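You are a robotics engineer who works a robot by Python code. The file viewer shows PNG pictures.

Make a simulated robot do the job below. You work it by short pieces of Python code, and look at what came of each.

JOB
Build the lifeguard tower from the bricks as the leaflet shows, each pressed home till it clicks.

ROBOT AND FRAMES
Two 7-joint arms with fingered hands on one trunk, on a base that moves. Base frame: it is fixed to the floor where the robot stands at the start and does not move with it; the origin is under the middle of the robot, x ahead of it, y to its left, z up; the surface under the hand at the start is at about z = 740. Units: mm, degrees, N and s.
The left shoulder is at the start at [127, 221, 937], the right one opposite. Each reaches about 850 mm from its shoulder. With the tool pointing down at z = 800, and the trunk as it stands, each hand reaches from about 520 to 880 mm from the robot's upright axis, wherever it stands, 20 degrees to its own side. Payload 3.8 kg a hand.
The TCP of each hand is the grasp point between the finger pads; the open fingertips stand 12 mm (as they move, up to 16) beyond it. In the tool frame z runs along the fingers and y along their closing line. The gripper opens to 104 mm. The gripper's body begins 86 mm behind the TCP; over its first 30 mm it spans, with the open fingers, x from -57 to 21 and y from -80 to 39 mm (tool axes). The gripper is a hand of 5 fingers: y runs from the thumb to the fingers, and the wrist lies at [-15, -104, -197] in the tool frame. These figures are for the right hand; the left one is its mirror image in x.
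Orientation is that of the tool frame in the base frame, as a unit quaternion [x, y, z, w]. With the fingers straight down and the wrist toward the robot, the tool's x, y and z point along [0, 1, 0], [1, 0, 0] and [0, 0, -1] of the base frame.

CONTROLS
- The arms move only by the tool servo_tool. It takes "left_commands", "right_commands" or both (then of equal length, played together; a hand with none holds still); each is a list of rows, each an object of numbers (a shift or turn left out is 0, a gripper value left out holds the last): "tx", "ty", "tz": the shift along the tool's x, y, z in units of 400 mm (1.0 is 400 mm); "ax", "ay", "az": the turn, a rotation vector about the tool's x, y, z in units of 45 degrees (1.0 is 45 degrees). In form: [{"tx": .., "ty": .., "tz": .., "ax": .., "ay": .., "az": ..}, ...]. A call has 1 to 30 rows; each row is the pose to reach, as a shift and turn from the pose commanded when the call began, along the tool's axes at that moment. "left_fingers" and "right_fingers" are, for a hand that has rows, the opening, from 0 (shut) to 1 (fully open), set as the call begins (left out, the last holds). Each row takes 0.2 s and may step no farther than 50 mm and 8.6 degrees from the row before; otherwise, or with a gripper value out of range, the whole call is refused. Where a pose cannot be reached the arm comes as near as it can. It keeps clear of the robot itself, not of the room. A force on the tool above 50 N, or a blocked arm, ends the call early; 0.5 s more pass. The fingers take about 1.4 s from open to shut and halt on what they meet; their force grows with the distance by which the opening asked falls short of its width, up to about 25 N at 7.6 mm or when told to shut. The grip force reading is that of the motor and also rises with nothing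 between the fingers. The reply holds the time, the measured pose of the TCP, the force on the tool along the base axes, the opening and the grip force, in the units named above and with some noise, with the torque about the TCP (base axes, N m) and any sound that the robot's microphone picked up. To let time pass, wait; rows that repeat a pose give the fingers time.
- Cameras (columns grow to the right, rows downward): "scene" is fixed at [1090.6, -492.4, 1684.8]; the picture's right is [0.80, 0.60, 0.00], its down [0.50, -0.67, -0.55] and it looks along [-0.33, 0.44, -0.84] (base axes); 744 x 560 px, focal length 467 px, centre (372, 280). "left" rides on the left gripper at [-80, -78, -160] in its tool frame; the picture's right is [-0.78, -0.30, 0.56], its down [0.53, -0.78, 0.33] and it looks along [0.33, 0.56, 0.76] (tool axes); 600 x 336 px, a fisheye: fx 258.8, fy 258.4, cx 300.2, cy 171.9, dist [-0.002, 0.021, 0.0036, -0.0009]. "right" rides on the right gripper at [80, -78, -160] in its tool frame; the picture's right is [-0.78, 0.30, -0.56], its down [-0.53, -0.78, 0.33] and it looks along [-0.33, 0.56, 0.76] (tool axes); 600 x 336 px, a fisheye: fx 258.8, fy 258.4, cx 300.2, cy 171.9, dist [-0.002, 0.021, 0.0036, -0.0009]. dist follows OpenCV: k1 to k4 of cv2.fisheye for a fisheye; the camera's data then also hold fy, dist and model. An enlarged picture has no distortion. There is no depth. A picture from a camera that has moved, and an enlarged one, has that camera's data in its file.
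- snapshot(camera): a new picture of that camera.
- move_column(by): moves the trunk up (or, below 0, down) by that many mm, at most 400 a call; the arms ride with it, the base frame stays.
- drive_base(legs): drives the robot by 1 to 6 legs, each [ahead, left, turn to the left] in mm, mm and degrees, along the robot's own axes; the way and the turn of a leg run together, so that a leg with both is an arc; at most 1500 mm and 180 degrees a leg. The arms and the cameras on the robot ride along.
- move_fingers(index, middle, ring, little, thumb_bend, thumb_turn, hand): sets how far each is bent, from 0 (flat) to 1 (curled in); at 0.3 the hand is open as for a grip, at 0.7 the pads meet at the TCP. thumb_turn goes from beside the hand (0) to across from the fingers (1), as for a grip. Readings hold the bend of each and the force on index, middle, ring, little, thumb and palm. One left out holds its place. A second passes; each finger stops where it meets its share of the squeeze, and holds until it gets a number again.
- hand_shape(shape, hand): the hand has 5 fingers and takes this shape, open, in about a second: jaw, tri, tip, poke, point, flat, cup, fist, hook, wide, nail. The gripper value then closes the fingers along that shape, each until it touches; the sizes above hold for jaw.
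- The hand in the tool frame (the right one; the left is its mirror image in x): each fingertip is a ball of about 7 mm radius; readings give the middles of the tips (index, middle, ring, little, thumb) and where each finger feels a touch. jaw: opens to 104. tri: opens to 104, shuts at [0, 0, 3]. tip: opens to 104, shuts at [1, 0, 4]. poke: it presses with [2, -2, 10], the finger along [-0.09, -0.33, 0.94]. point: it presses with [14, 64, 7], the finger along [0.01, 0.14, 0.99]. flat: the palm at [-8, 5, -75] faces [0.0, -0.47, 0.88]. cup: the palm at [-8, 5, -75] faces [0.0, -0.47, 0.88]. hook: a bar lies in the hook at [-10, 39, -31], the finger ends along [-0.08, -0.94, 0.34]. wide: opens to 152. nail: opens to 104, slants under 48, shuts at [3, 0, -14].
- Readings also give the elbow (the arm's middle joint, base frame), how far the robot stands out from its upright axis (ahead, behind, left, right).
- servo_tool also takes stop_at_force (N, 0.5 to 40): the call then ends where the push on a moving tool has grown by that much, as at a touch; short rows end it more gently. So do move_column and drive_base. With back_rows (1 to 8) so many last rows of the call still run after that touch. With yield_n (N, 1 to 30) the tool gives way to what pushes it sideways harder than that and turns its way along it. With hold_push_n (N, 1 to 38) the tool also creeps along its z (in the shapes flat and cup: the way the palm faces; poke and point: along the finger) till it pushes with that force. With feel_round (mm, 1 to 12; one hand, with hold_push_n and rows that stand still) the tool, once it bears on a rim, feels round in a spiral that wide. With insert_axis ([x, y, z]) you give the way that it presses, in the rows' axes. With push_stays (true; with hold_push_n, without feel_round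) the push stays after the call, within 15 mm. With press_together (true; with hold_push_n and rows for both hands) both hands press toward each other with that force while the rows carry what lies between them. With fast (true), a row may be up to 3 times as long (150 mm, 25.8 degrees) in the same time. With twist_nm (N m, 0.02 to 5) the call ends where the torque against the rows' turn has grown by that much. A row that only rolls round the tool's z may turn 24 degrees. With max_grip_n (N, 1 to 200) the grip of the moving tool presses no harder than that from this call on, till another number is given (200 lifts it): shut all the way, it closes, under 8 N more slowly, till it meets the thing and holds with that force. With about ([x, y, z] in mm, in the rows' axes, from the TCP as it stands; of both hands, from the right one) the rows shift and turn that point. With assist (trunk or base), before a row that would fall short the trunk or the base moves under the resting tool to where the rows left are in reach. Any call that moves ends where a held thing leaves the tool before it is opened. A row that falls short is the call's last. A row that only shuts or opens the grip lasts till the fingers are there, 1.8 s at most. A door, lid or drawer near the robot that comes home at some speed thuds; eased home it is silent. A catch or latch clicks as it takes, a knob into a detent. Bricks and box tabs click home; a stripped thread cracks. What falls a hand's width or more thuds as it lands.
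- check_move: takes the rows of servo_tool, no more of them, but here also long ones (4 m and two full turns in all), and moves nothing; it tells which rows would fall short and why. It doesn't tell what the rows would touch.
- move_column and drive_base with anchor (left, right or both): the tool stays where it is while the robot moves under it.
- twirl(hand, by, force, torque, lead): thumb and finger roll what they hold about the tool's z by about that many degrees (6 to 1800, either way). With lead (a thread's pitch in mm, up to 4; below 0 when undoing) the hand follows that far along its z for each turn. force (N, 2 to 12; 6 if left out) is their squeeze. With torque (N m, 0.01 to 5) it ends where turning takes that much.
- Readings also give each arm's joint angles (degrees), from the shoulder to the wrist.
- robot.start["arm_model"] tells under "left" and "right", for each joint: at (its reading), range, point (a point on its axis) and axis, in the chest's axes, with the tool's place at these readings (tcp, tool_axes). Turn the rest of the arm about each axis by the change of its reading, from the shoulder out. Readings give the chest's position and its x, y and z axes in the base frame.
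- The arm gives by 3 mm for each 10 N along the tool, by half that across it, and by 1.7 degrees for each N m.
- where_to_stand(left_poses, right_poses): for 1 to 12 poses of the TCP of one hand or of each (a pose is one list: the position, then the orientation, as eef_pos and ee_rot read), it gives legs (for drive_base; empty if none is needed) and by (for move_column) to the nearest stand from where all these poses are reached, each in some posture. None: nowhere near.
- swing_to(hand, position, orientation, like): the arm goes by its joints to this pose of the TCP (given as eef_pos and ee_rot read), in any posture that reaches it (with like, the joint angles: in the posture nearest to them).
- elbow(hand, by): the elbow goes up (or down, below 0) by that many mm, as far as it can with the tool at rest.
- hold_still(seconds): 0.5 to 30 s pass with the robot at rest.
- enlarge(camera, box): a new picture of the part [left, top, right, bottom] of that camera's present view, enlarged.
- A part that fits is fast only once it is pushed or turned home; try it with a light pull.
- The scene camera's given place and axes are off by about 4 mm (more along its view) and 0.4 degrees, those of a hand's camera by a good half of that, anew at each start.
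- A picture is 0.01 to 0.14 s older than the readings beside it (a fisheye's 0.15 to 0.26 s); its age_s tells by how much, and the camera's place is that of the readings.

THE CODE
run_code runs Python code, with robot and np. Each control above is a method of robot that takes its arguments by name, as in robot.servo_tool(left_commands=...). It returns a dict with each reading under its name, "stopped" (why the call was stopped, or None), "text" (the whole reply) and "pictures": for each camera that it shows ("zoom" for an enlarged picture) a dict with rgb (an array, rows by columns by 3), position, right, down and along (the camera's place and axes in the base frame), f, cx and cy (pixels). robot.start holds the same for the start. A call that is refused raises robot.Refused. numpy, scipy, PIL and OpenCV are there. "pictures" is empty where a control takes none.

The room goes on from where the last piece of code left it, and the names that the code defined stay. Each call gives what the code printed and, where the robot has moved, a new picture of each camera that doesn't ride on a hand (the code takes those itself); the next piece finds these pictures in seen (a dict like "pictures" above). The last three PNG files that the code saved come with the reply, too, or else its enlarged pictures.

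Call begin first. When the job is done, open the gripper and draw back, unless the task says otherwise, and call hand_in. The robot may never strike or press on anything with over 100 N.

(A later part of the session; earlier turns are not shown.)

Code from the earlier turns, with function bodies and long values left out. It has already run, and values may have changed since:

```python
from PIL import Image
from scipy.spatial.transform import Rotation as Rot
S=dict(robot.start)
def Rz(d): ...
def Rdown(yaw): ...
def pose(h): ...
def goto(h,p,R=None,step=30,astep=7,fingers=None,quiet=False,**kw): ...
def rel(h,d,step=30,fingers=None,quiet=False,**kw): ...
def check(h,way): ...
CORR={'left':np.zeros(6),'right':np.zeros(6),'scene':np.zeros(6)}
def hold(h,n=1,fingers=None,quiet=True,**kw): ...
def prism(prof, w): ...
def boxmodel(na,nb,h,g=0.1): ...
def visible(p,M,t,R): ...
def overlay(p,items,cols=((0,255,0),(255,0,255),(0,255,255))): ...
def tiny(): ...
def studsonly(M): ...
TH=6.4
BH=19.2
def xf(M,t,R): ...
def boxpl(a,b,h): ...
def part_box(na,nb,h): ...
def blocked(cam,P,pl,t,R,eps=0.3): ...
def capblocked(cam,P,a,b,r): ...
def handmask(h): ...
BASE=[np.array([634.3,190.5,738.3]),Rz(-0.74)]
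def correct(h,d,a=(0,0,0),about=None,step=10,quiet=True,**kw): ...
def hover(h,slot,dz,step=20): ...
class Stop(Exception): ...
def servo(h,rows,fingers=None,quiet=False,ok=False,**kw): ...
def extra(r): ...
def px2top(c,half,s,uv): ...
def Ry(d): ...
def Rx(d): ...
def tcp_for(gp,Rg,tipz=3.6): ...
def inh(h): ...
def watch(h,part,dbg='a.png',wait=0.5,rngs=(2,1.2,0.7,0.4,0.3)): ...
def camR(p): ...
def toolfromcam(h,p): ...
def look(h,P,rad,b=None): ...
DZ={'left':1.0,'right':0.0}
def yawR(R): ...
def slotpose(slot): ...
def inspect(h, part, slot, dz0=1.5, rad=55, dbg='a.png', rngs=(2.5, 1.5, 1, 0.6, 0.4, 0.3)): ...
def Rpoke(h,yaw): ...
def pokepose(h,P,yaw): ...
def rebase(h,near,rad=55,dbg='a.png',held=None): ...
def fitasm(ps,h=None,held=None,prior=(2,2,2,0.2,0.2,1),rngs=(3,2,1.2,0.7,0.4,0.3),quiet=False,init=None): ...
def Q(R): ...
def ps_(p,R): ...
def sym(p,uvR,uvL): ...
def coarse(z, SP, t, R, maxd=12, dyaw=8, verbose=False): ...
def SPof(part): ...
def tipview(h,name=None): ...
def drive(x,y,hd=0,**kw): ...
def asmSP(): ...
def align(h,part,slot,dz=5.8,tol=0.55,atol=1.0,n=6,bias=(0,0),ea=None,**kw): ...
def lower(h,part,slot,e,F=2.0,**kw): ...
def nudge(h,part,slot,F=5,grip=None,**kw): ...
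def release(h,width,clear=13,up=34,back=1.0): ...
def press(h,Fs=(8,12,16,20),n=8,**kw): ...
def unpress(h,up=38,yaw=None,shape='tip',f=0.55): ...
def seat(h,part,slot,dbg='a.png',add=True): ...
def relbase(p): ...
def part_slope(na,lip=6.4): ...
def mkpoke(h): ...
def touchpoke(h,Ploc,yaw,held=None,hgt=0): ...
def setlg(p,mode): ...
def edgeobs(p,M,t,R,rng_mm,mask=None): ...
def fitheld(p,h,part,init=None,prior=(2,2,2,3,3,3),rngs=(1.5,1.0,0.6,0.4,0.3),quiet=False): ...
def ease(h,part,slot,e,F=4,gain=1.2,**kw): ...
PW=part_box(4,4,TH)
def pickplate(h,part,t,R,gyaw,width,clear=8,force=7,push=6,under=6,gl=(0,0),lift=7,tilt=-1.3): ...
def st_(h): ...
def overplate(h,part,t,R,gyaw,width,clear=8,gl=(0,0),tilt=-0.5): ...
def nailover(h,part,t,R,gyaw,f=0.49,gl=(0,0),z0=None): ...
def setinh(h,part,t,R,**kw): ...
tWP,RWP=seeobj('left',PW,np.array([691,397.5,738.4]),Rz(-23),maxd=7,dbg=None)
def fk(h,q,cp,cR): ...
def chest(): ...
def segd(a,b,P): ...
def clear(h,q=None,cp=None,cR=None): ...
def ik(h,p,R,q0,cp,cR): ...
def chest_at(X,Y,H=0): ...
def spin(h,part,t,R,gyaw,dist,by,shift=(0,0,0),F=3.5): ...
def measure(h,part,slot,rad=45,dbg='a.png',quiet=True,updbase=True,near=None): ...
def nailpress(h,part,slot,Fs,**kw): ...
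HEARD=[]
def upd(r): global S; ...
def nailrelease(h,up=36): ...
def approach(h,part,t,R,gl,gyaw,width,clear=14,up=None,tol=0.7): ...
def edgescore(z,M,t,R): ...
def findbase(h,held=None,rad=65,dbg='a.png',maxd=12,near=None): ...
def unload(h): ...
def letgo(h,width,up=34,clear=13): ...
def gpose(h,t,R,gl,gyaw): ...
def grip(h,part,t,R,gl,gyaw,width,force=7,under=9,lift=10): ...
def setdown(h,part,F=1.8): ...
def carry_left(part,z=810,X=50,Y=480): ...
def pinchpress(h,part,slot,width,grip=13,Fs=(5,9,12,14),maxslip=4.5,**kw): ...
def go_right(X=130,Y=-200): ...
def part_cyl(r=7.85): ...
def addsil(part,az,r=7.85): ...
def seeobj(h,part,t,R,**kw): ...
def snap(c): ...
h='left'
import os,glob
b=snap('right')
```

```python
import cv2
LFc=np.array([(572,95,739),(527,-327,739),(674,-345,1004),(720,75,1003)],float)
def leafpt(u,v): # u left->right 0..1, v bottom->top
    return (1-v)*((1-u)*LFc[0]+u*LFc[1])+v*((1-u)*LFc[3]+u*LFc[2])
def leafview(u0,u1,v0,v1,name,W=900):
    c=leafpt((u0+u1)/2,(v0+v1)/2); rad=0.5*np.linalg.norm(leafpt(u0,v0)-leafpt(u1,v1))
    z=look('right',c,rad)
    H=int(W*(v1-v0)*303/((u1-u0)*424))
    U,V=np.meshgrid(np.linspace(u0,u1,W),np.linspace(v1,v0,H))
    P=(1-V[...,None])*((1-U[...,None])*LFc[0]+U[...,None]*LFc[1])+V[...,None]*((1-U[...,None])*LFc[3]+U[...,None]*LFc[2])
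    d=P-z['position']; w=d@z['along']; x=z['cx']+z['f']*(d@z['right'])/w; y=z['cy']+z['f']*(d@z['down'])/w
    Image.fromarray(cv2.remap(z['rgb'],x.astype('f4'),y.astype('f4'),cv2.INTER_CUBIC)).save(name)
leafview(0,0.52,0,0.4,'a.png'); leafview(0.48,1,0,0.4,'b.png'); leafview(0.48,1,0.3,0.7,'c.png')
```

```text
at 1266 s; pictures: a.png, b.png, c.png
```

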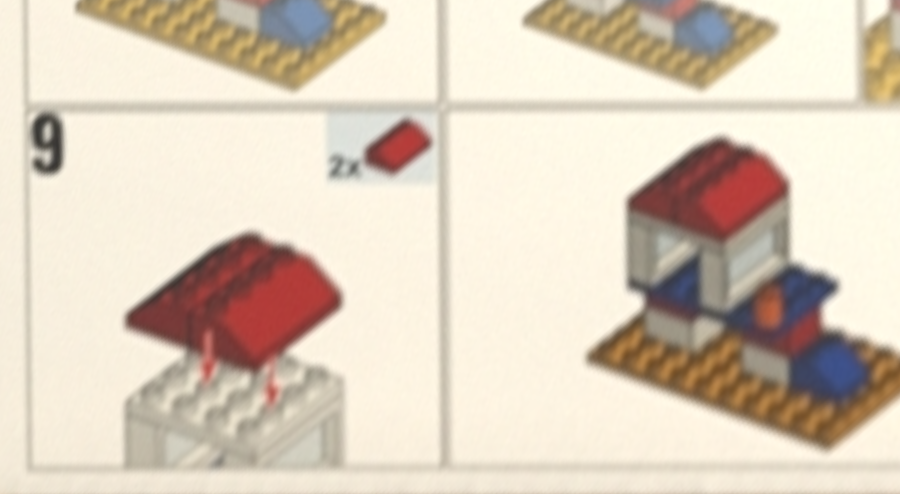

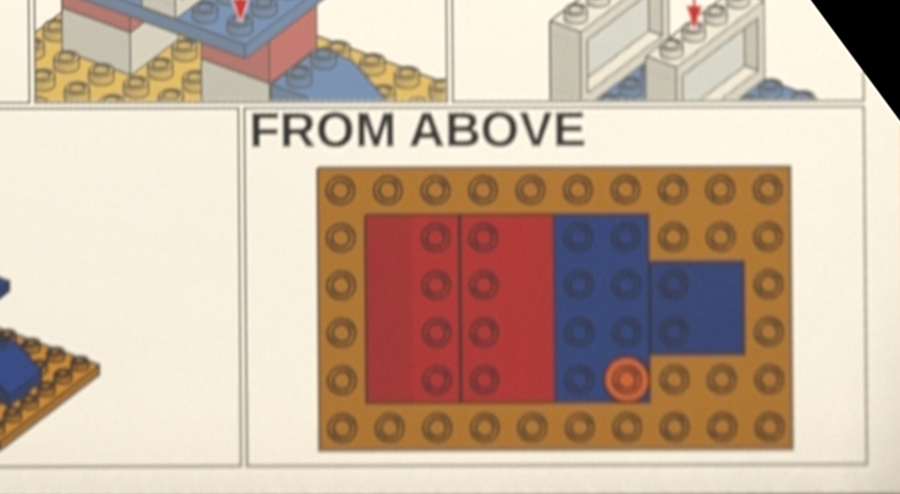

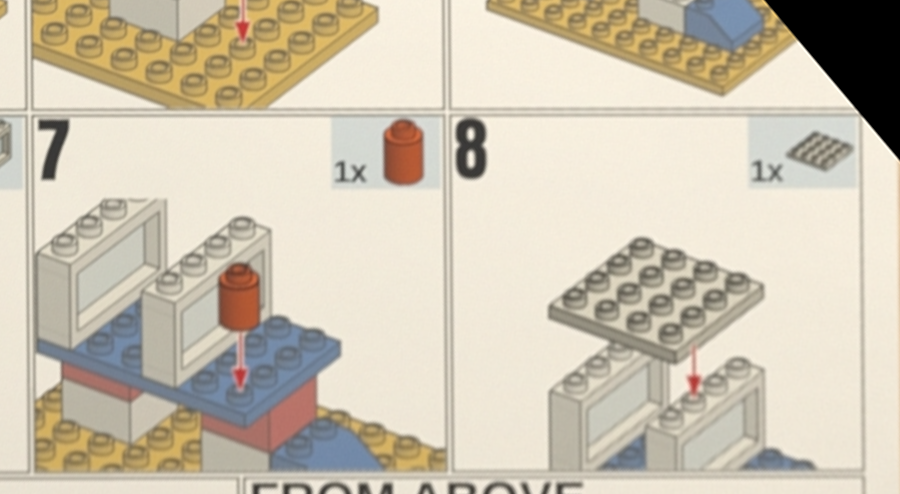

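```python
h='left'
goto(h,[691,398,830],Rdown(-22.8),quiet=True)
upd(robot.hand_shape(shape='nail',hand=h)); hold(h,3,0.49,max_grip_n=200)
goto(h,[691,398,790],Rdown(-22.8),step=12,quiet=True)
t,R=seeobj(h,PW,np.array(tWP),Rz(-22.8),maxd=12,dbg='b.png'); print(t,yawR(R),S['left_fingertips'])
```

```text
fit [691.18 397.49 737.62] [ -0.04   0.07 -22.74] n 634 inl 0.74
[691.18 397.49 737.62] -22.735028470987494 [[0.2, 33.1, -12.3], [8.6, -4.2, -46.9], [25.8, -6.1, -55.5], [35.2, -7.9, -62.4], [-0.4, -33.7, -12.6]]
at 1273 s; pictures: scene, b.png
```

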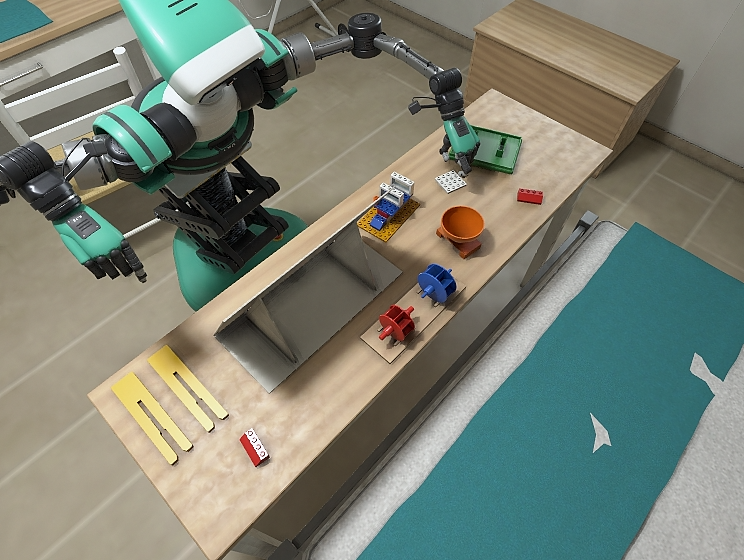

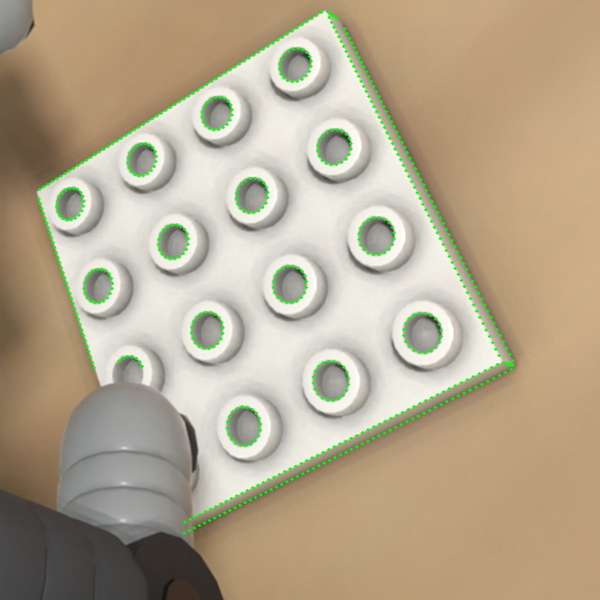

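```python
t,R=nailover(h,PW,t,R,0)
hold(h,5,hold_push_n=3); print(st_(h))
hold(h,10,0.38,max_grip_n=5,hold_push_n=3); print(st_(h))
hold(h,6,hold_push_n=3); print(st_(h))
t,R=setinh(h,PW,t,R)
rel(h,[0,0,12],step=3,quiet=True); t,R=watch(h,PW,rngs=(1.5,1,.6,.4,.3)); print(st_(h))
```

```text
fit [690.96 398.38 737.16] [  0.05   0.2  -22.77] n 539 inl 0.79
  fit [691.61 397.75 737.84] [  0.15   0.28 -22.71] n 501 inl 0.77
  err [-0.16 -0.19 -5.68]
left pos [691.3 397.7 743.5] yaw -22.43 tilt [0.03 0.16] F [1.0, 0.5, 2.9] M [-0.02, -0.05, -0.02] gap 50.8 grip 0.1 ["stopped in row 9 (left hand): the force on the tool changed by as much as was asked; the commanded pose now lies on the row's line, as far along as the tool got"]
[691.3, 397.7, 743.5] ff [2.2, 0.1] touch [[-3.9, 30.5, -4.0]] tips [-0.3, 32.0, -12.5] [-0.4, -33.7, -12.6] [-0.86 -0.58  0.26]
[691.1, 397.3, 743.4] ff [2.8, 0.1] touch [[-4.1, 29.4, -3.5]] tips [-0.3, 32.0, -12.5] [-0.4, -33.7, -12.6]
[691.8, 397.3, 741.3] ff [5.7, 4.6] touch [[-2.3, 28.5, -7.2], [-3.2, -25.6, -7.2]] tips [-0.6, 31.8, -12.3] [-0.5, -31.5, -14.3]
[691.9, 397.3, 741.2] ff [5.9, 5.6] touch [[-2.8, 28.9, -6.8], [-1.9, -26.6, -7.9]] tips [-0.6, 31.8, -12.3] [-0.5, -31.5, -14.3]
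  fit [690.6  396.33 737.77] [  0.27   0.25 -21.1 ] n 468 inl 0.80
inhand [-0.55  0.84  3.48] [0.4  0.62 0.17] world [691.51 395.45 747.91] [  0.67   0.48 -21.31] gap 46.1 ff [4.8, 0.0, 0.0, 0.1, 4.6, 0.0]
[np.float64(690.954306864888), np.float64(396.2669459550416), np.float64(751.3860985326344)] ff [4.8, 4.6] touch [[-2.3, 28.7, -7.1], [-2.0, -26.6, -6.7]] tips [-0.6, 31.8, -12.3] [-0.5, -31.5, -14.3]
at 1286 s; pictures: scene, a.png
```

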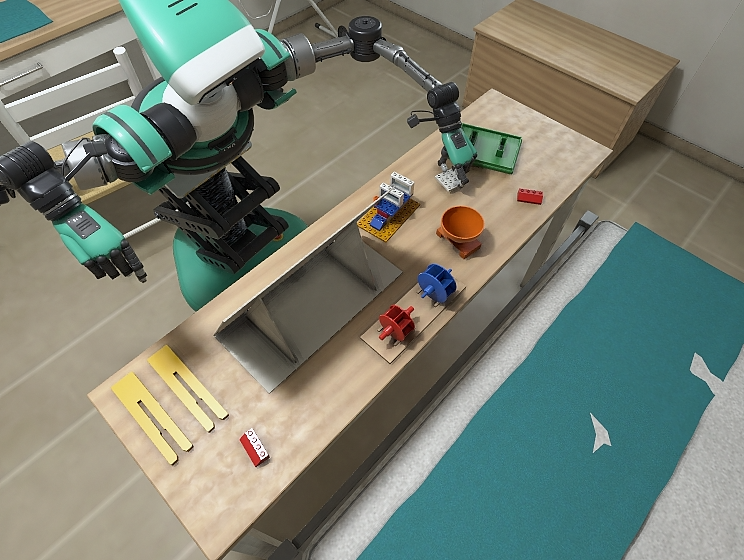

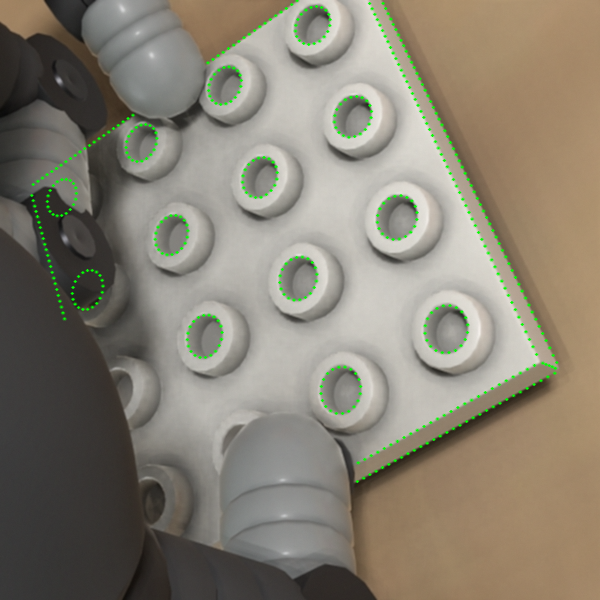

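```python
slotW=(np.array([0,32,2*TH+4*BH]),np.eye(3))
p=pose(h)[0]; goto(h,[p[0],p[1],875],step=8,quiet=True)
watch(h,PW,rngs=(1.5,1,.6,.4,.3),dbg=None)
hover(h,slotW,35,step=12); print(clear(h))
watch(h,PW,rngs=(1.5,1,.6,.4,.3),dbg='b.png')
findbase(h,held=PW,near=BASE[0]+[-10,-10,40],rad=70)
```

```text
inhand [-0.56  0.74  3.39] [0.6  0.93 0.14] world [690.8  397.21 871.67] [  0.92   0.62 -21.19] gap 46.1 ff [5.0, 0.0, 0.1, 0.0, 4.3, 0.0]
left pos [626.9 230.8 868.5] yaw -0.16 tilt [-1.14 -0.65] F [0.4, -0.4, -0.1] M [-0.03, -0.03, -0.01] gap 46.1 grip 5.0 []
{'fore': 268, 'upper': 495, 'hand': 184, 'cam': 181}
inhand [-0.54  0.73  3.4 ] [0.91 1.23 0.13] world [625.89 231.58 864.7 ] [0.24 0.05 0.98] gap 46.1 ff [5.4, 0.0, 0.0, 0.1, 4.2, 0.1]
  findbase [0.72 0.3  0.3  0.41 0.39] [625.02 196.97 738.04] 0.96 moved [-1.33 -0.58]
at 1295 s; pictures: scene, b.png, a.png
```

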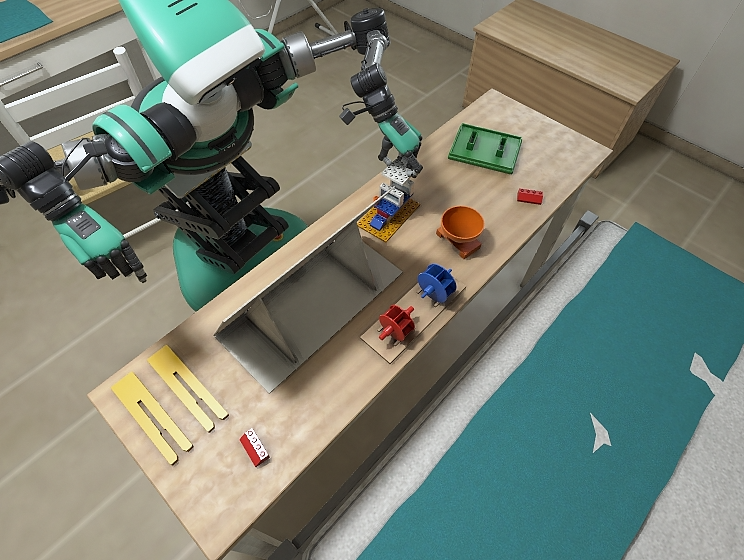

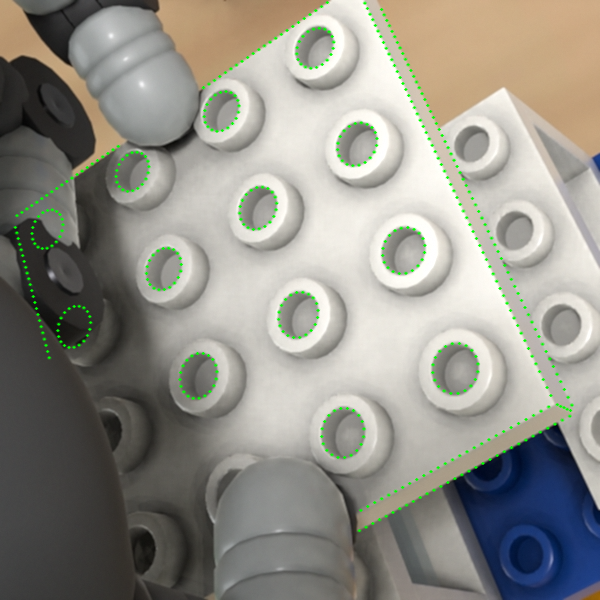

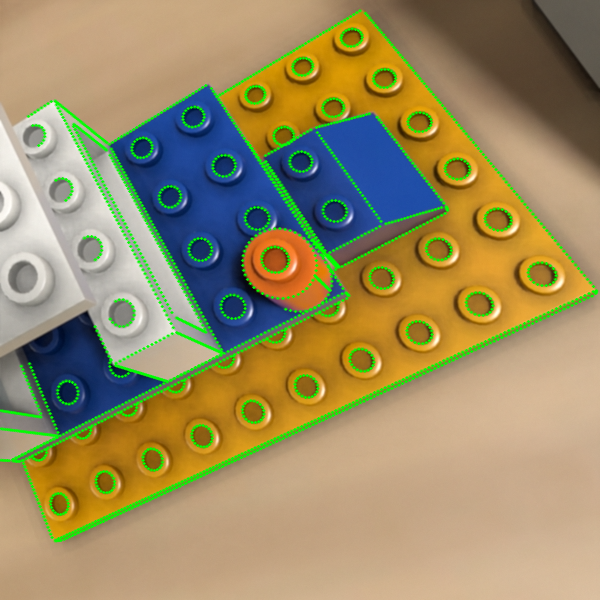

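```python
kwW=dict(near=[-10,0,62],rad=42)
hover(h,slotW,9,step=6)
e,a,c=align(h,PW,slotW,dz=5.8,tol=0.5,atol=0.8,**kwW)
```

```text
left pos [622.9 228.6 839.4] yaw -0.24 tilt [-1.14 -0.65] F [-0.1, 0.3, -1.0] M [0.0, -0.01, -0.03] gap 46.1 grip 5.0 []
offset [-0.56 -0.28  8.97] angles [0.31 0.01 0.02] base [624.55 196.54 737.63] 0.96 inhand [-0.56  0.67  3.34]
offset [-0.25 -0.34  6.34] angles [ 0.34 -0.02 -0.  ] base [624.72 196.21 738.01] 0.94 inhand [-0.53  0.7   3.37]
at 1298 s; pictures: scene, a.png
```

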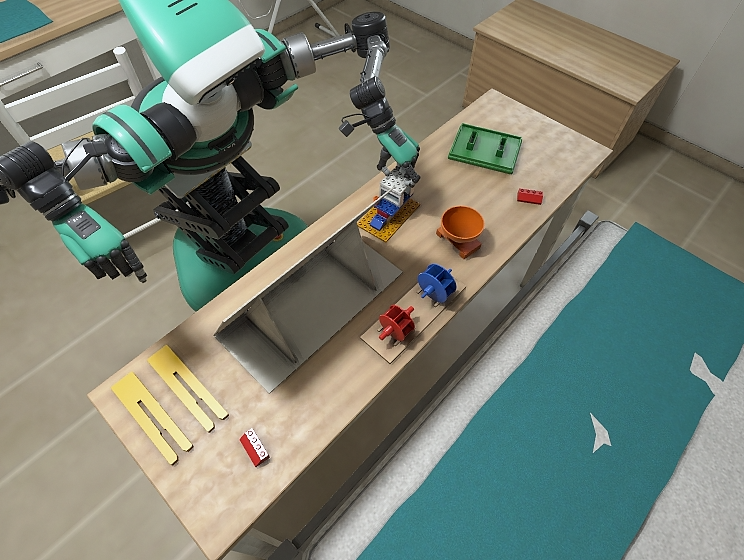

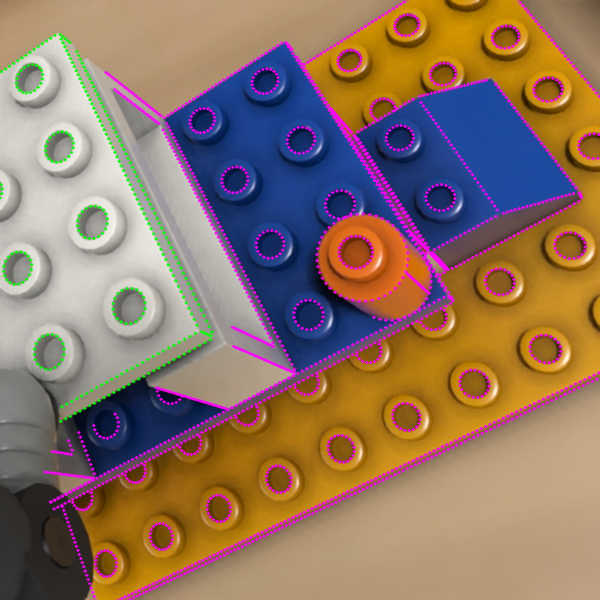

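```python
e,a,c=lower(h,PW,slotW,e,**kwW); print(st_(h),S['left_contact_force'])
```

```text
left pos [624.9 228.  834.3] yaw -0.16 tilt [-1.14 -0.65] F [-1.6, -0.2, 0.9] M [0.0, 0.0, 0.02] gap 46.2 grip 5.6 ["stopped in row 7 (left hand): the force on the tool changed by as much as was asked; the commanded pose now lies on the row's line, as far along as the tool got"]
offset [-0.34  0.11  3.9 ] angles [0.66 0.18 0.19] base [623.53 196.66 736.98] 0.83 inhand [-0.35  0.94  3.45]
[np.float64(622.1550806832944), np.float64(229.14929347867832), np.float64(833.9194268072029)] ff [6.2, 4.8] touch [[-1.1, 28.0, -6.1], [-2.8, -26.2, -6.5]] tips [-0.6, 31.8, -12.3] [-0.5, -31.5, -14.3] [0.9, 0.5, 0.6]
at 1301 s; pictures: scene, a.png
```

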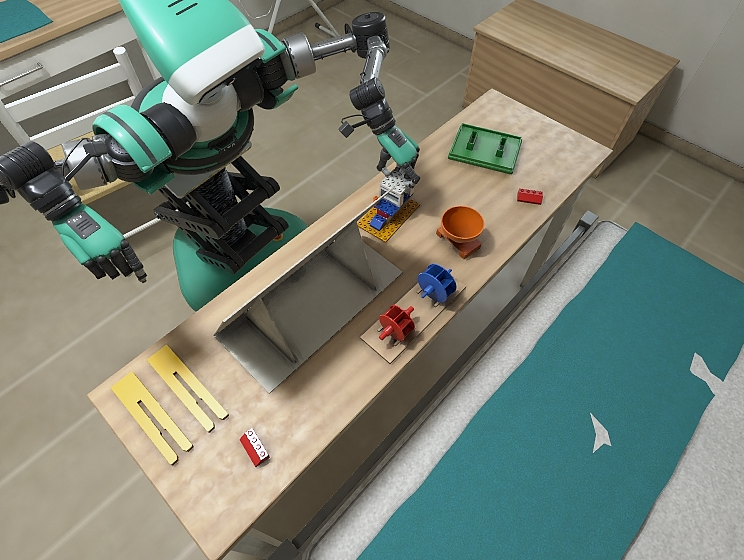

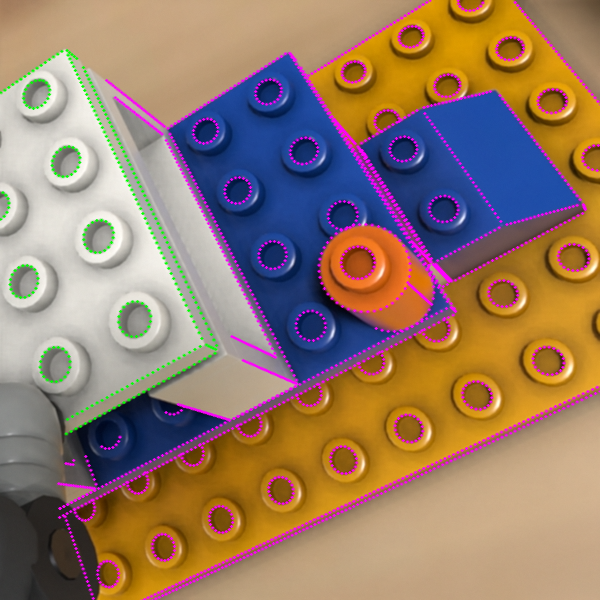

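```python
ok=nailpress(h,PW,slotW,(3,6,10,15),**kwW); print(ok)
```

```text
F 3 [-0.3, -0.2, 2.3] [-0.02, -0.03, 0.02] [623.6, 228.9, 834.4] ff [6.1, 5.9] touch [[-1.5, 27.7, -5.1], [-1.8, -26.1, -7.0]] tips [-0.6, 31.8, -12.3] [-0.5, -31.5, -14.3] []
offset [-0.38  0.08  3.91] angles [0.58 0.24 0.21] base [623.56 196.77 736.93] 0.81 inhand [-0.36  0.86  3.31]
  F 6 [-1.2, 0.8, 5.5] [-0.01, 0.02, 0.0] [624.2, 227.8, 833.0] ff [6.7, 7.7] touch [[-2.1, 27.8, -7.2], [-1.7, -26.1, -6.2]] tips [-0.6, 31.8, -12.3] [-0.5, -31.5, -14.3] []
offset [-0.2   0.14  3.5 ] angles [0.42 0.17 0.2 ] base [625.2  194.71 737.12] 0.74 inhand [-0.36  0.95  3.05]
  F 10 [1.1, 0.1, 9.3] [0.0, 0.06, -0.01] [623.0, 228.5, 833.7] ff [9.0, 11.5] touch [[-2.2, 28.1, -7.2], [0.4, -26.2, -6.4]] tips [-0.6, 31.8, -12.3] [-1.3, -30.4, -15.3] []
offset [-0.26  0.05  3.37] angles [ 0.44 -0.58  0.09] base [624.47 196.26 737.44] 0.80 inhand [-0.29  1.32  2.69]
  F 15 [-0.4, 1.2, 14.2] [-0.03, 0.07, 0.05] [622.7, 228.4, 833.2] ff [11.2, 14.7] touch [[-2.1, 30.0, -6.1], [-0.3, -24.5, -7.5]] tips [-1.1, 31.8, -13.9] [-0.2, -29.9, -14.9] []
offset [-0.21  0.12  3.15] angles [ 0.4  -0.58  0.19] base [624.51 196.06 737.26] 0.74 inhand [-0.16  1.73  2.37]
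False
at 1310 s; pictures: scene, a.png
```

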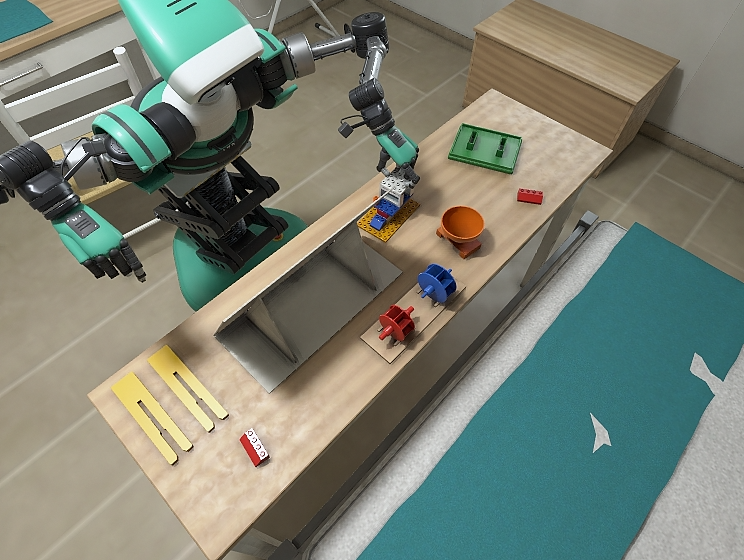

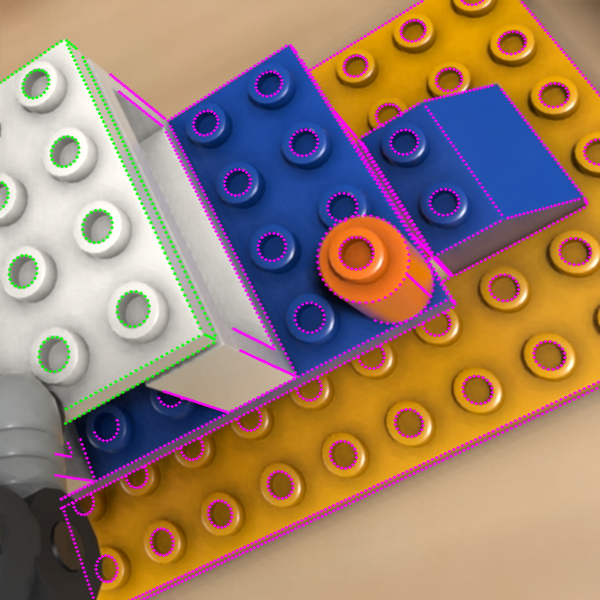

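```python
ok=nailpress(h,PW,slotW,(19,23,26),**kwW); print(ok,HEARD[-2:])
```

```text
F 19 [0.6, 1.1, 18.2] [0.03, 0.0, 0.04] [623.0, 228.3, 832.9] ff [15.0, 16.3] touch [[-2.9, 28.2, -7.0], [1.7, -24.9, -6.8]] tips [-1.1, 31.8, -13.9] [-0.2, -29.9, -14.9] []
offset [-0.55 -0.26  2.92] angles [-0.36 -1.5   0.09] base [624.51 195.63 738.37] 0.74 inhand [-0.6   1.63  1.69]
  F 23 [0.2, 1.6, 21.9] [-0.07, 0.03, 0.04] [623.7, 228.5, 829.9] ff [17.8, 19.7] touch [[-3.3, 28.9, -7.4], [0.6, -25.0, -7.5]] tips [-0.8, 32.2, -14.8] [-0.2, -29.9, -14.9] []
offset [-0.31  0.04  1.12] angles [ 0.24 -1.79 -0.06] base [624.41 195.35 737.18] 0.73 inhand [-0.29  2.03  1.76]
  F 26 [-2.3, 0.8, 26.8] [-0.01, 0.13, 0.06] [623.4, 228.4, 829.7] ff [18.1, 25.4] touch [[-3.3, 28.6, -7.0], [1.4, -24.3, -7.5]] tips [-0.4, 32.0, -15.1] [-0.2, -29.9, -14.9] []
offset [-0.11  0.16  0.83] angles [ 0.28 -1.64 -0.04] base [624.45 195.26 737.26] 0.72 inhand [-0.1   2.37  1.82]
False [(1101.1, 'heard: click'), (1232.0, 'heard: click')]
at 1317 s; pictures: scene, a.png
```

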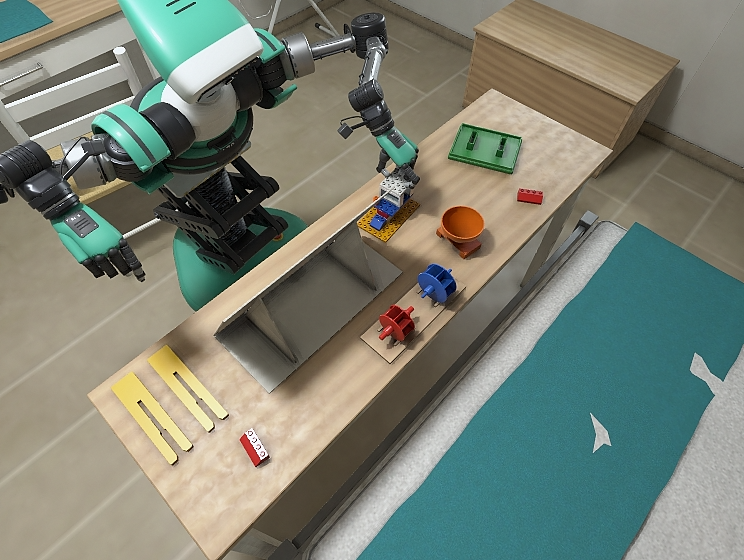

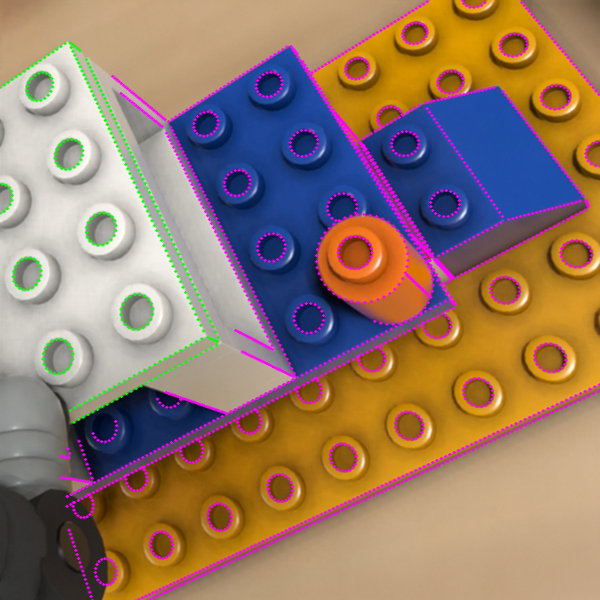

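```python
def tippush(h,a,F,about=None,n=6,**kw):
    p0,R0=pose(h); dR=Rot.from_rotvec(np.radians(a)).as_matrix()
    v=R0.T@np.array(a,float)/45
    rows=[dict(ax=float(v[0]*k),ay=float(v[1]*k),az=float(v[2]*k)) for k in [.25,.5,.75]+[1]*n]
    r=servo(h,rows,None,True,hold_push_n=F,**kw); print('  F',F,S[h+'_contact_force'],S[h+'_moment'],st_(h),extra(r)); return r
r=tippush(h,[0,1.6,0],26)
e,a,c=measure(h,PW,slotW,**kwW); print(HEARD[-2:])
```

```text
>>> 1319.3 heard: click
left pos [623.4 228.8 828.4] yaw -0.33 tilt [-1.46  0.17] F [-0.6, 0.1, 25.2] M [-0.05, 0.1, 0.07] gap 45.8 grip 4.9 ['heard: click']
  F 26 [-0.6, 0.1, 25.2] [-0.05, 0.1, 0.07] [623.4, 228.8, 828.4] ff [19.0, 24.1] touch [[-2.7, 29.0, -8.3], [1.2, -25.4, -6.9]] tips [-0.4, 32.0, -15.1] [-0.2, -29.9, -14.9] ['heard: click']
offset [-0.04  0.3  -0.12] angles [ 0.75 -0.31 -0.  ] base [625.08 195.   737.76] 0.73 inhand [0.01 2.35 1.97]
[(1232.0, 'heard: click'), (1319.3, 'heard: click')]
at 1320 s; pictures: scene, a.png
```

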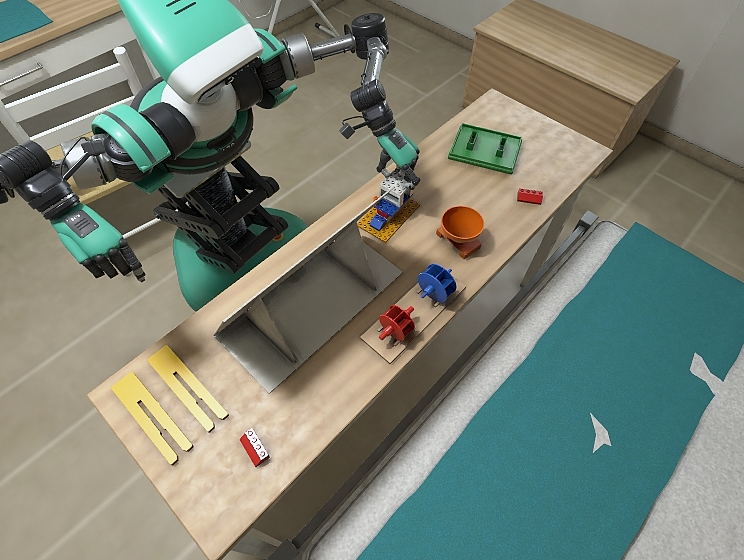

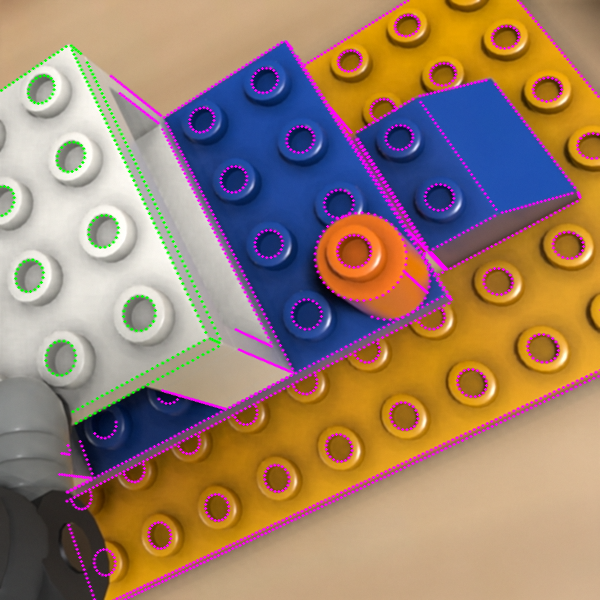

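```python
r=tippush(h,[-1.2,0,0],28)
e,a,c=measure(h,PW,slotW,**kwW)
r=tippush(h,[1.2,0,0],24,n=3)
unload(h); nailrelease(h); seat(h,PW,slotW); print(HEARD[-2:])
```

```text
F 28 [-1.3, -0.1, 26.2] [0.05, 0.12, 0.01] [623.3, 228.7, 828.4] ff [18.9, 27.5] touch [[-3.0, 29.1, -8.4], [0.8, -24.5, -7.1]] tips [-0.4, 32.0, -15.1] [-0.2, -29.9, -14.9] []
offset [-0.15  0.3   0.  ] angles [ 0.79 -0.31  0.03] base [624.98 195.1  738.04] 0.77 inhand [0.1  2.44 1.94]
  F 24 [0.7, 1.4, 22.7] [-0.04, 0.05, 0.04] [623.3, 228.8, 828.4] ff [19.8, 22.3] touch [[-3.0, 29.2, -7.1], [1.2, -25.1, -6.8]] tips [-0.4, 32.0, -15.1] [-0.2, -29.9, -14.9] []
[622.5, 228.8, 832.8] ff [0.9, 0.0] touch [[-3.4, 29.4, -2.6]] tips [-1.7, 30.8, -10.9] [0.8, -32.1, -12.2]
offset [ 0.02  0.22 -0.06] angles [ 0.14 -0.28 -0.04] base [623.24 195.68 737.88] 0.48
seat height 0.24
[(1232.0, 'heard: click'), (1319.3, 'heard: click')]
at 1338 s; pictures: scene, a.png
```

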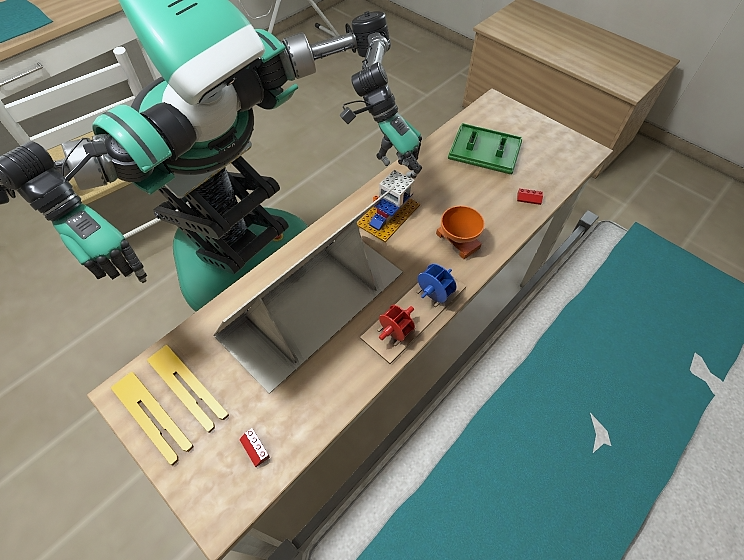

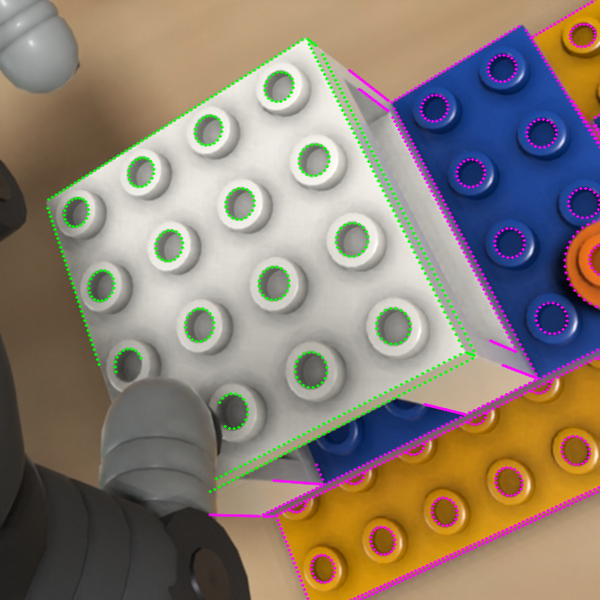

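```python
rel(h,[0,0,60],step=15,quiet=True); upd(robot.hand_shape(shape='tip',hand=h)); hold(h,2,0.76,max_grip_n=200)
goto(h,relbase([590,280,930]),Rdown(15),quiet=True)
goto('right',relbase([350,-480,1060]),Rdown(-15),quiet=True); print(pose('right')[0],clear('right'))
drive(60,190); print(clear('right'),clear('left'))
drive(200,190); print(clear('right'),clear('left'),pose('left')[0],S['stands out'])
PR=part_slope(4)
print(check(h,[(np.array([895,478,800]),Rdown(25.5)),(np.array([895,478,752]),Rdown(25.5))]))
```

```text
[ 368.8 -427.2 1061.5] {'fore': 490, 'upper': 448, 'hand': 373, 'cam': 423}
base [55.3, 188.0, -0.3] [] None
{'fore': 453, 'upper': 427, 'hand': 326, 'cam': 400} {'fore': 435, 'upper': 541, 'hand': 409, 'cam': 331}
base [204.3, 189.8, 0.2] [] None
{'fore': 341, 'upper': 300, 'hand': 205, 'cam': 288} {'fore': 403, 'upper': 448, 'hand': 400, 'cam': 312} [792.7 475.1 928.3] [651.0, 339.0, 541.0, 547.0]
every row is in reach
left fingertips at the last pose, as now bent (base frame): [[936.0, 496.0, 748.0], [887.0, 482.0, 799.0], [877.0, 496.0, 807.0], [871.0, 506.0, 814.0], [852.0, 456.0, 749.0]]
None
at 1348 s; pictures: scene
```

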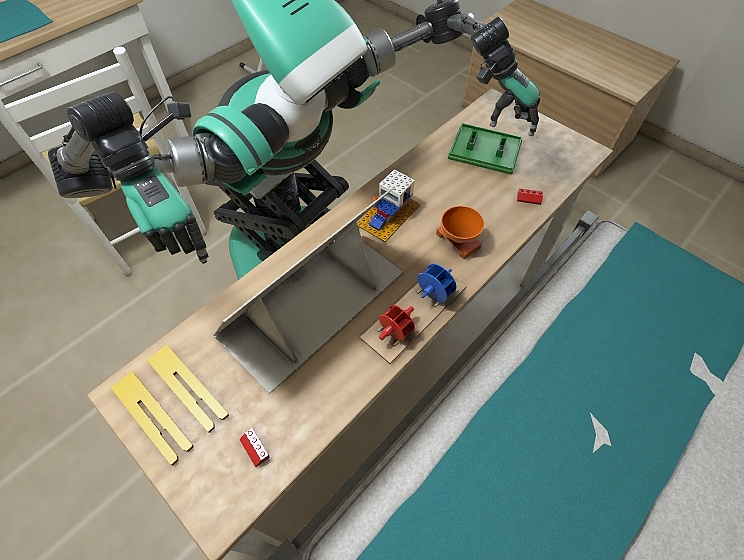

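```python
t0=np.array([893,484,738.3])-Rz(25.5)@[0,8,0]
goto(h,[t0[0],t0[1],810],Rdown(25.5),step=20,quiet=True)
t,R=seeobj(h,PR,t0,Rz(25.5),maxd=12,dbg='a.png'); print(t,yawR(R),S['left_fingertips'],S['left_finger_gap'])
```

```text
fit [893.95 474.42 737.25] [-0.2   0.01 25.52] n 413 inl 0.75
[893.95 474.42 737.25] 25.5181625263812 [[0.4, 46.7, 4.3], [8.9, -4.3, -47.1], [24.5, -6.9, -55.5], [37.0, -8.3, -62.5], [0.5, -47.1, 2.7]] 81.3
at 1350 s; pictures: scene, a.png
```

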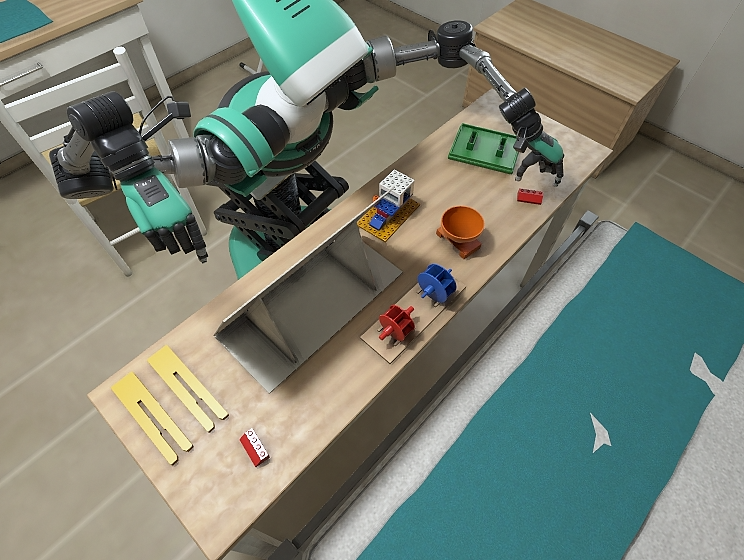

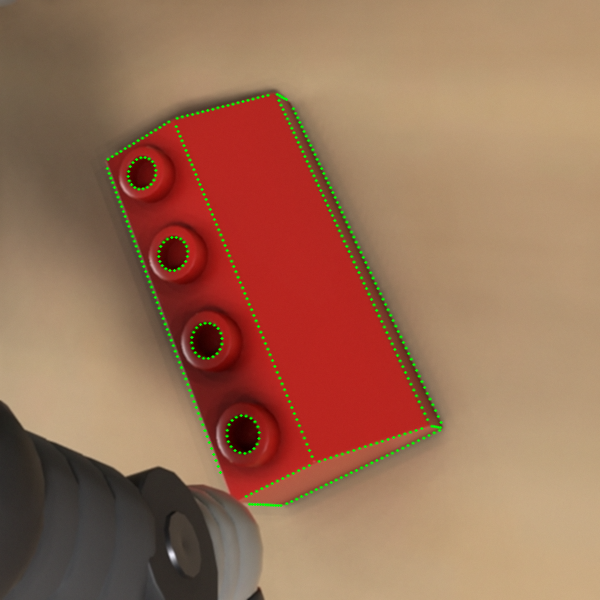

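```python
glR=[0,1.5,11.8]
t,R=approach(h,PR,t,R,glR,0,63.6)
t,R=grip(h,PR,t,R,glR,0,63.6,force=7,lift=10); print(st_(h))
```

```text
fit [893.16 476.27 737.97] [-0.19 -0.15 25.45] n 386 inl 0.67
  fit [893.71 474.85 737.61] [-0.18 -0.11 25.27] n 400 inl 0.68
err [ 0.61 -0.19 -1.34] -0.2
  fit [894.52 475.43 737.19] [-0.14 -0.14 25.25] n 401 inl 0.64
err [ 0.31 -0.15  0.03] 0.3
[893.4, 477.5, 753.0] ff [6.2, 6.2] touch [[0.2, 31.4, 3.3], [0.1, -32.4, 2.2]] tips [0.1, 36.4, 3.4] [0.8, -38.1, 2.4]
  fit [893.88 475.05 737.85] [-0.49 -0.08 24.82] n 365 inl 0.60
inhand [-1.28  0.18 16.84] [-1.04 -0.97  0.41] world [893.86 475.7  745.57] [-0.97 -1.16 24.45] gap 58.8 ff [6.1, 0.0, 0.0, 0.0, 6.1, 0.0]
[np.float64(893.115792669371), np.float64(476.7878201653906), np.float64(762.4130042367087)] ff [6.1, 6.1] touch [[-0.1, 31.7, 3.6], [-0.2, -32.5, 3.0]] tips [0.1, 36.4, 3.4] [0.8, -38.1, 2.4]
at 1359 s; pictures: scene, a.png
```

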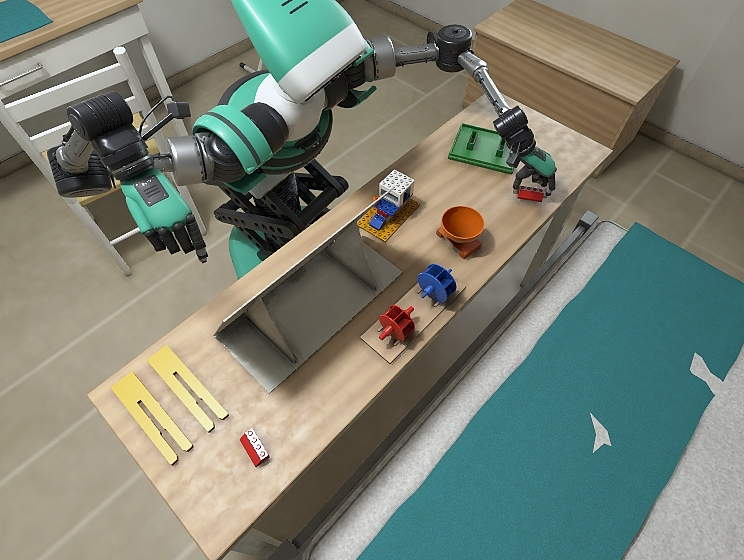

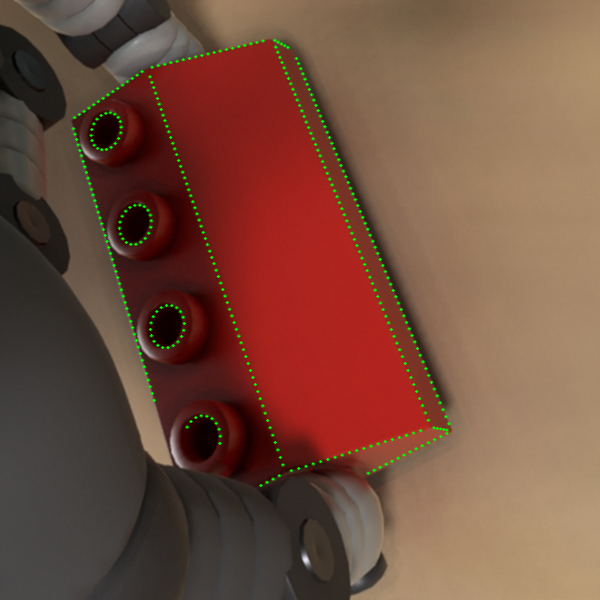

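```python
slotR1=(np.array([0,16,96.0]),np.eye(3))
p=pose(h)[0]; goto(h,[p[0],p[1],895],step=10,quiet=True)
drive(50,185); drive(30,60); print(pose(h)[0],clear('right'),clear('left'))
watch(h,PR,rngs=(1.5,1,.6,.4,.3),dbg=None)
hover(h,slotR1,32,step=12); print(clear(h))
watch(h,PR,rngs=(1.5,1,.6,.4,.3),dbg='b.png')
findbase(h,held=PR,near=BASE[0]+[-10,-10,40],rad=70)
```

```text
base [43.9, 188.3, 0.1] [] None
base [35.3, 60.0, -0.2] [] None
[727.4 337.4 897.3] {'fore': 475, 'upper': 437, 'hand': 357, 'cam': 410} {'fore': 267, 'upper': 481, 'hand': 259, 'cam': 169}
inhand [-1.34  0.33 16.86] [-0.89 -1.27  0.27] world [728.62 337.24 879.33] [-1.22 -0.96 24.25] gap 58.5 ff [6.1, 0.0, 0.0, 0.0, 6.2, 0.1]
left pos [623.8 213.7 883.1] yaw 0.98 tilt [0.96 1.14] F [-0.1, -0.3, -0.7] M [0.0, 0.0, 0.03] gap 59.2 grip 6.9 []
{'fore': 257, 'upper': 486, 'hand': 169, 'cam': 176}
inhand [-1.83 -0.14 16.18] [-0.49 -1.13 -0.41] world [623.49 211.87 866.74] [-0.16  0.63  1.11] gap 59.2 ff [6.1, 0.0, 0.0, 0.0, 6.1, 0.0]
  findbase [0.66 0.3  0.29 0.39 0.36] [624.17 196.33 737.15] 0.35 moved [0.93 0.65]
at 1371 s; pictures: scene, b.png, a.png
```

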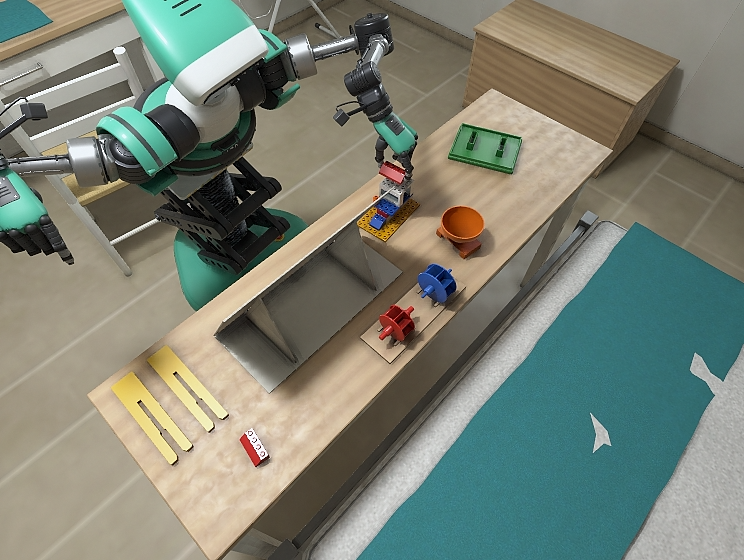

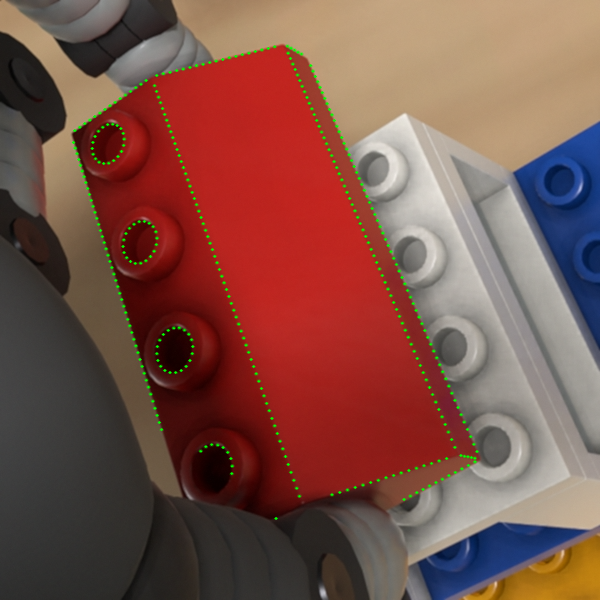

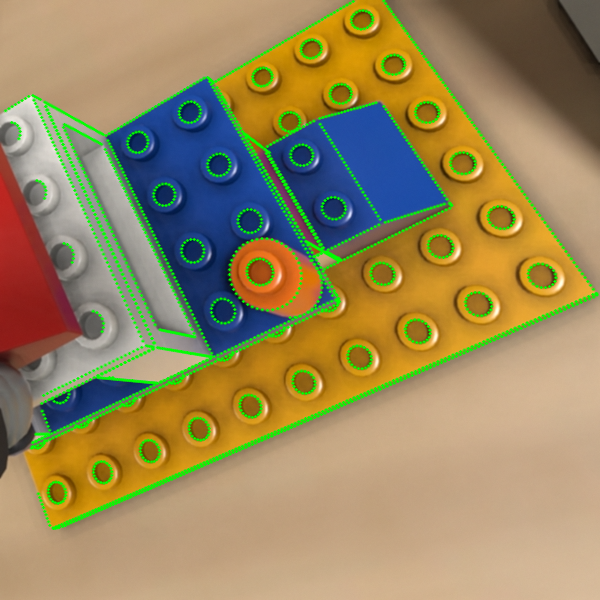

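```python
kwF=dict(near=[-8,-2,68],rad=42)
hover(h,slotR1,10,step=6)
e,a,c=align(h,PR,slotR1,dz=6.0,tol=0.5,atol=0.9,**kwF)
```

```text
left pos [624.  213.  859.8] yaw 0.25 tilt [1.29 0.81] F [-0.4, -0.2, -0.1] M [0.03, 0.01, -0.02] gap 59.2 grip 6.8 []
offset [-0.06  0.18  9.27] angles [0.19 0.17 0.19] base [623.84 197.21 737.47] 0.50 inhand [-1.83 -0.12 16.21]
offset [0.03 0.34 6.77] angles [0.13 0.21 0.21] base [624.38 195.71 738.21] 0.52 inhand [-1.9  -0.17 16.11]
at 1374 s; pictures: scene, a.png
```

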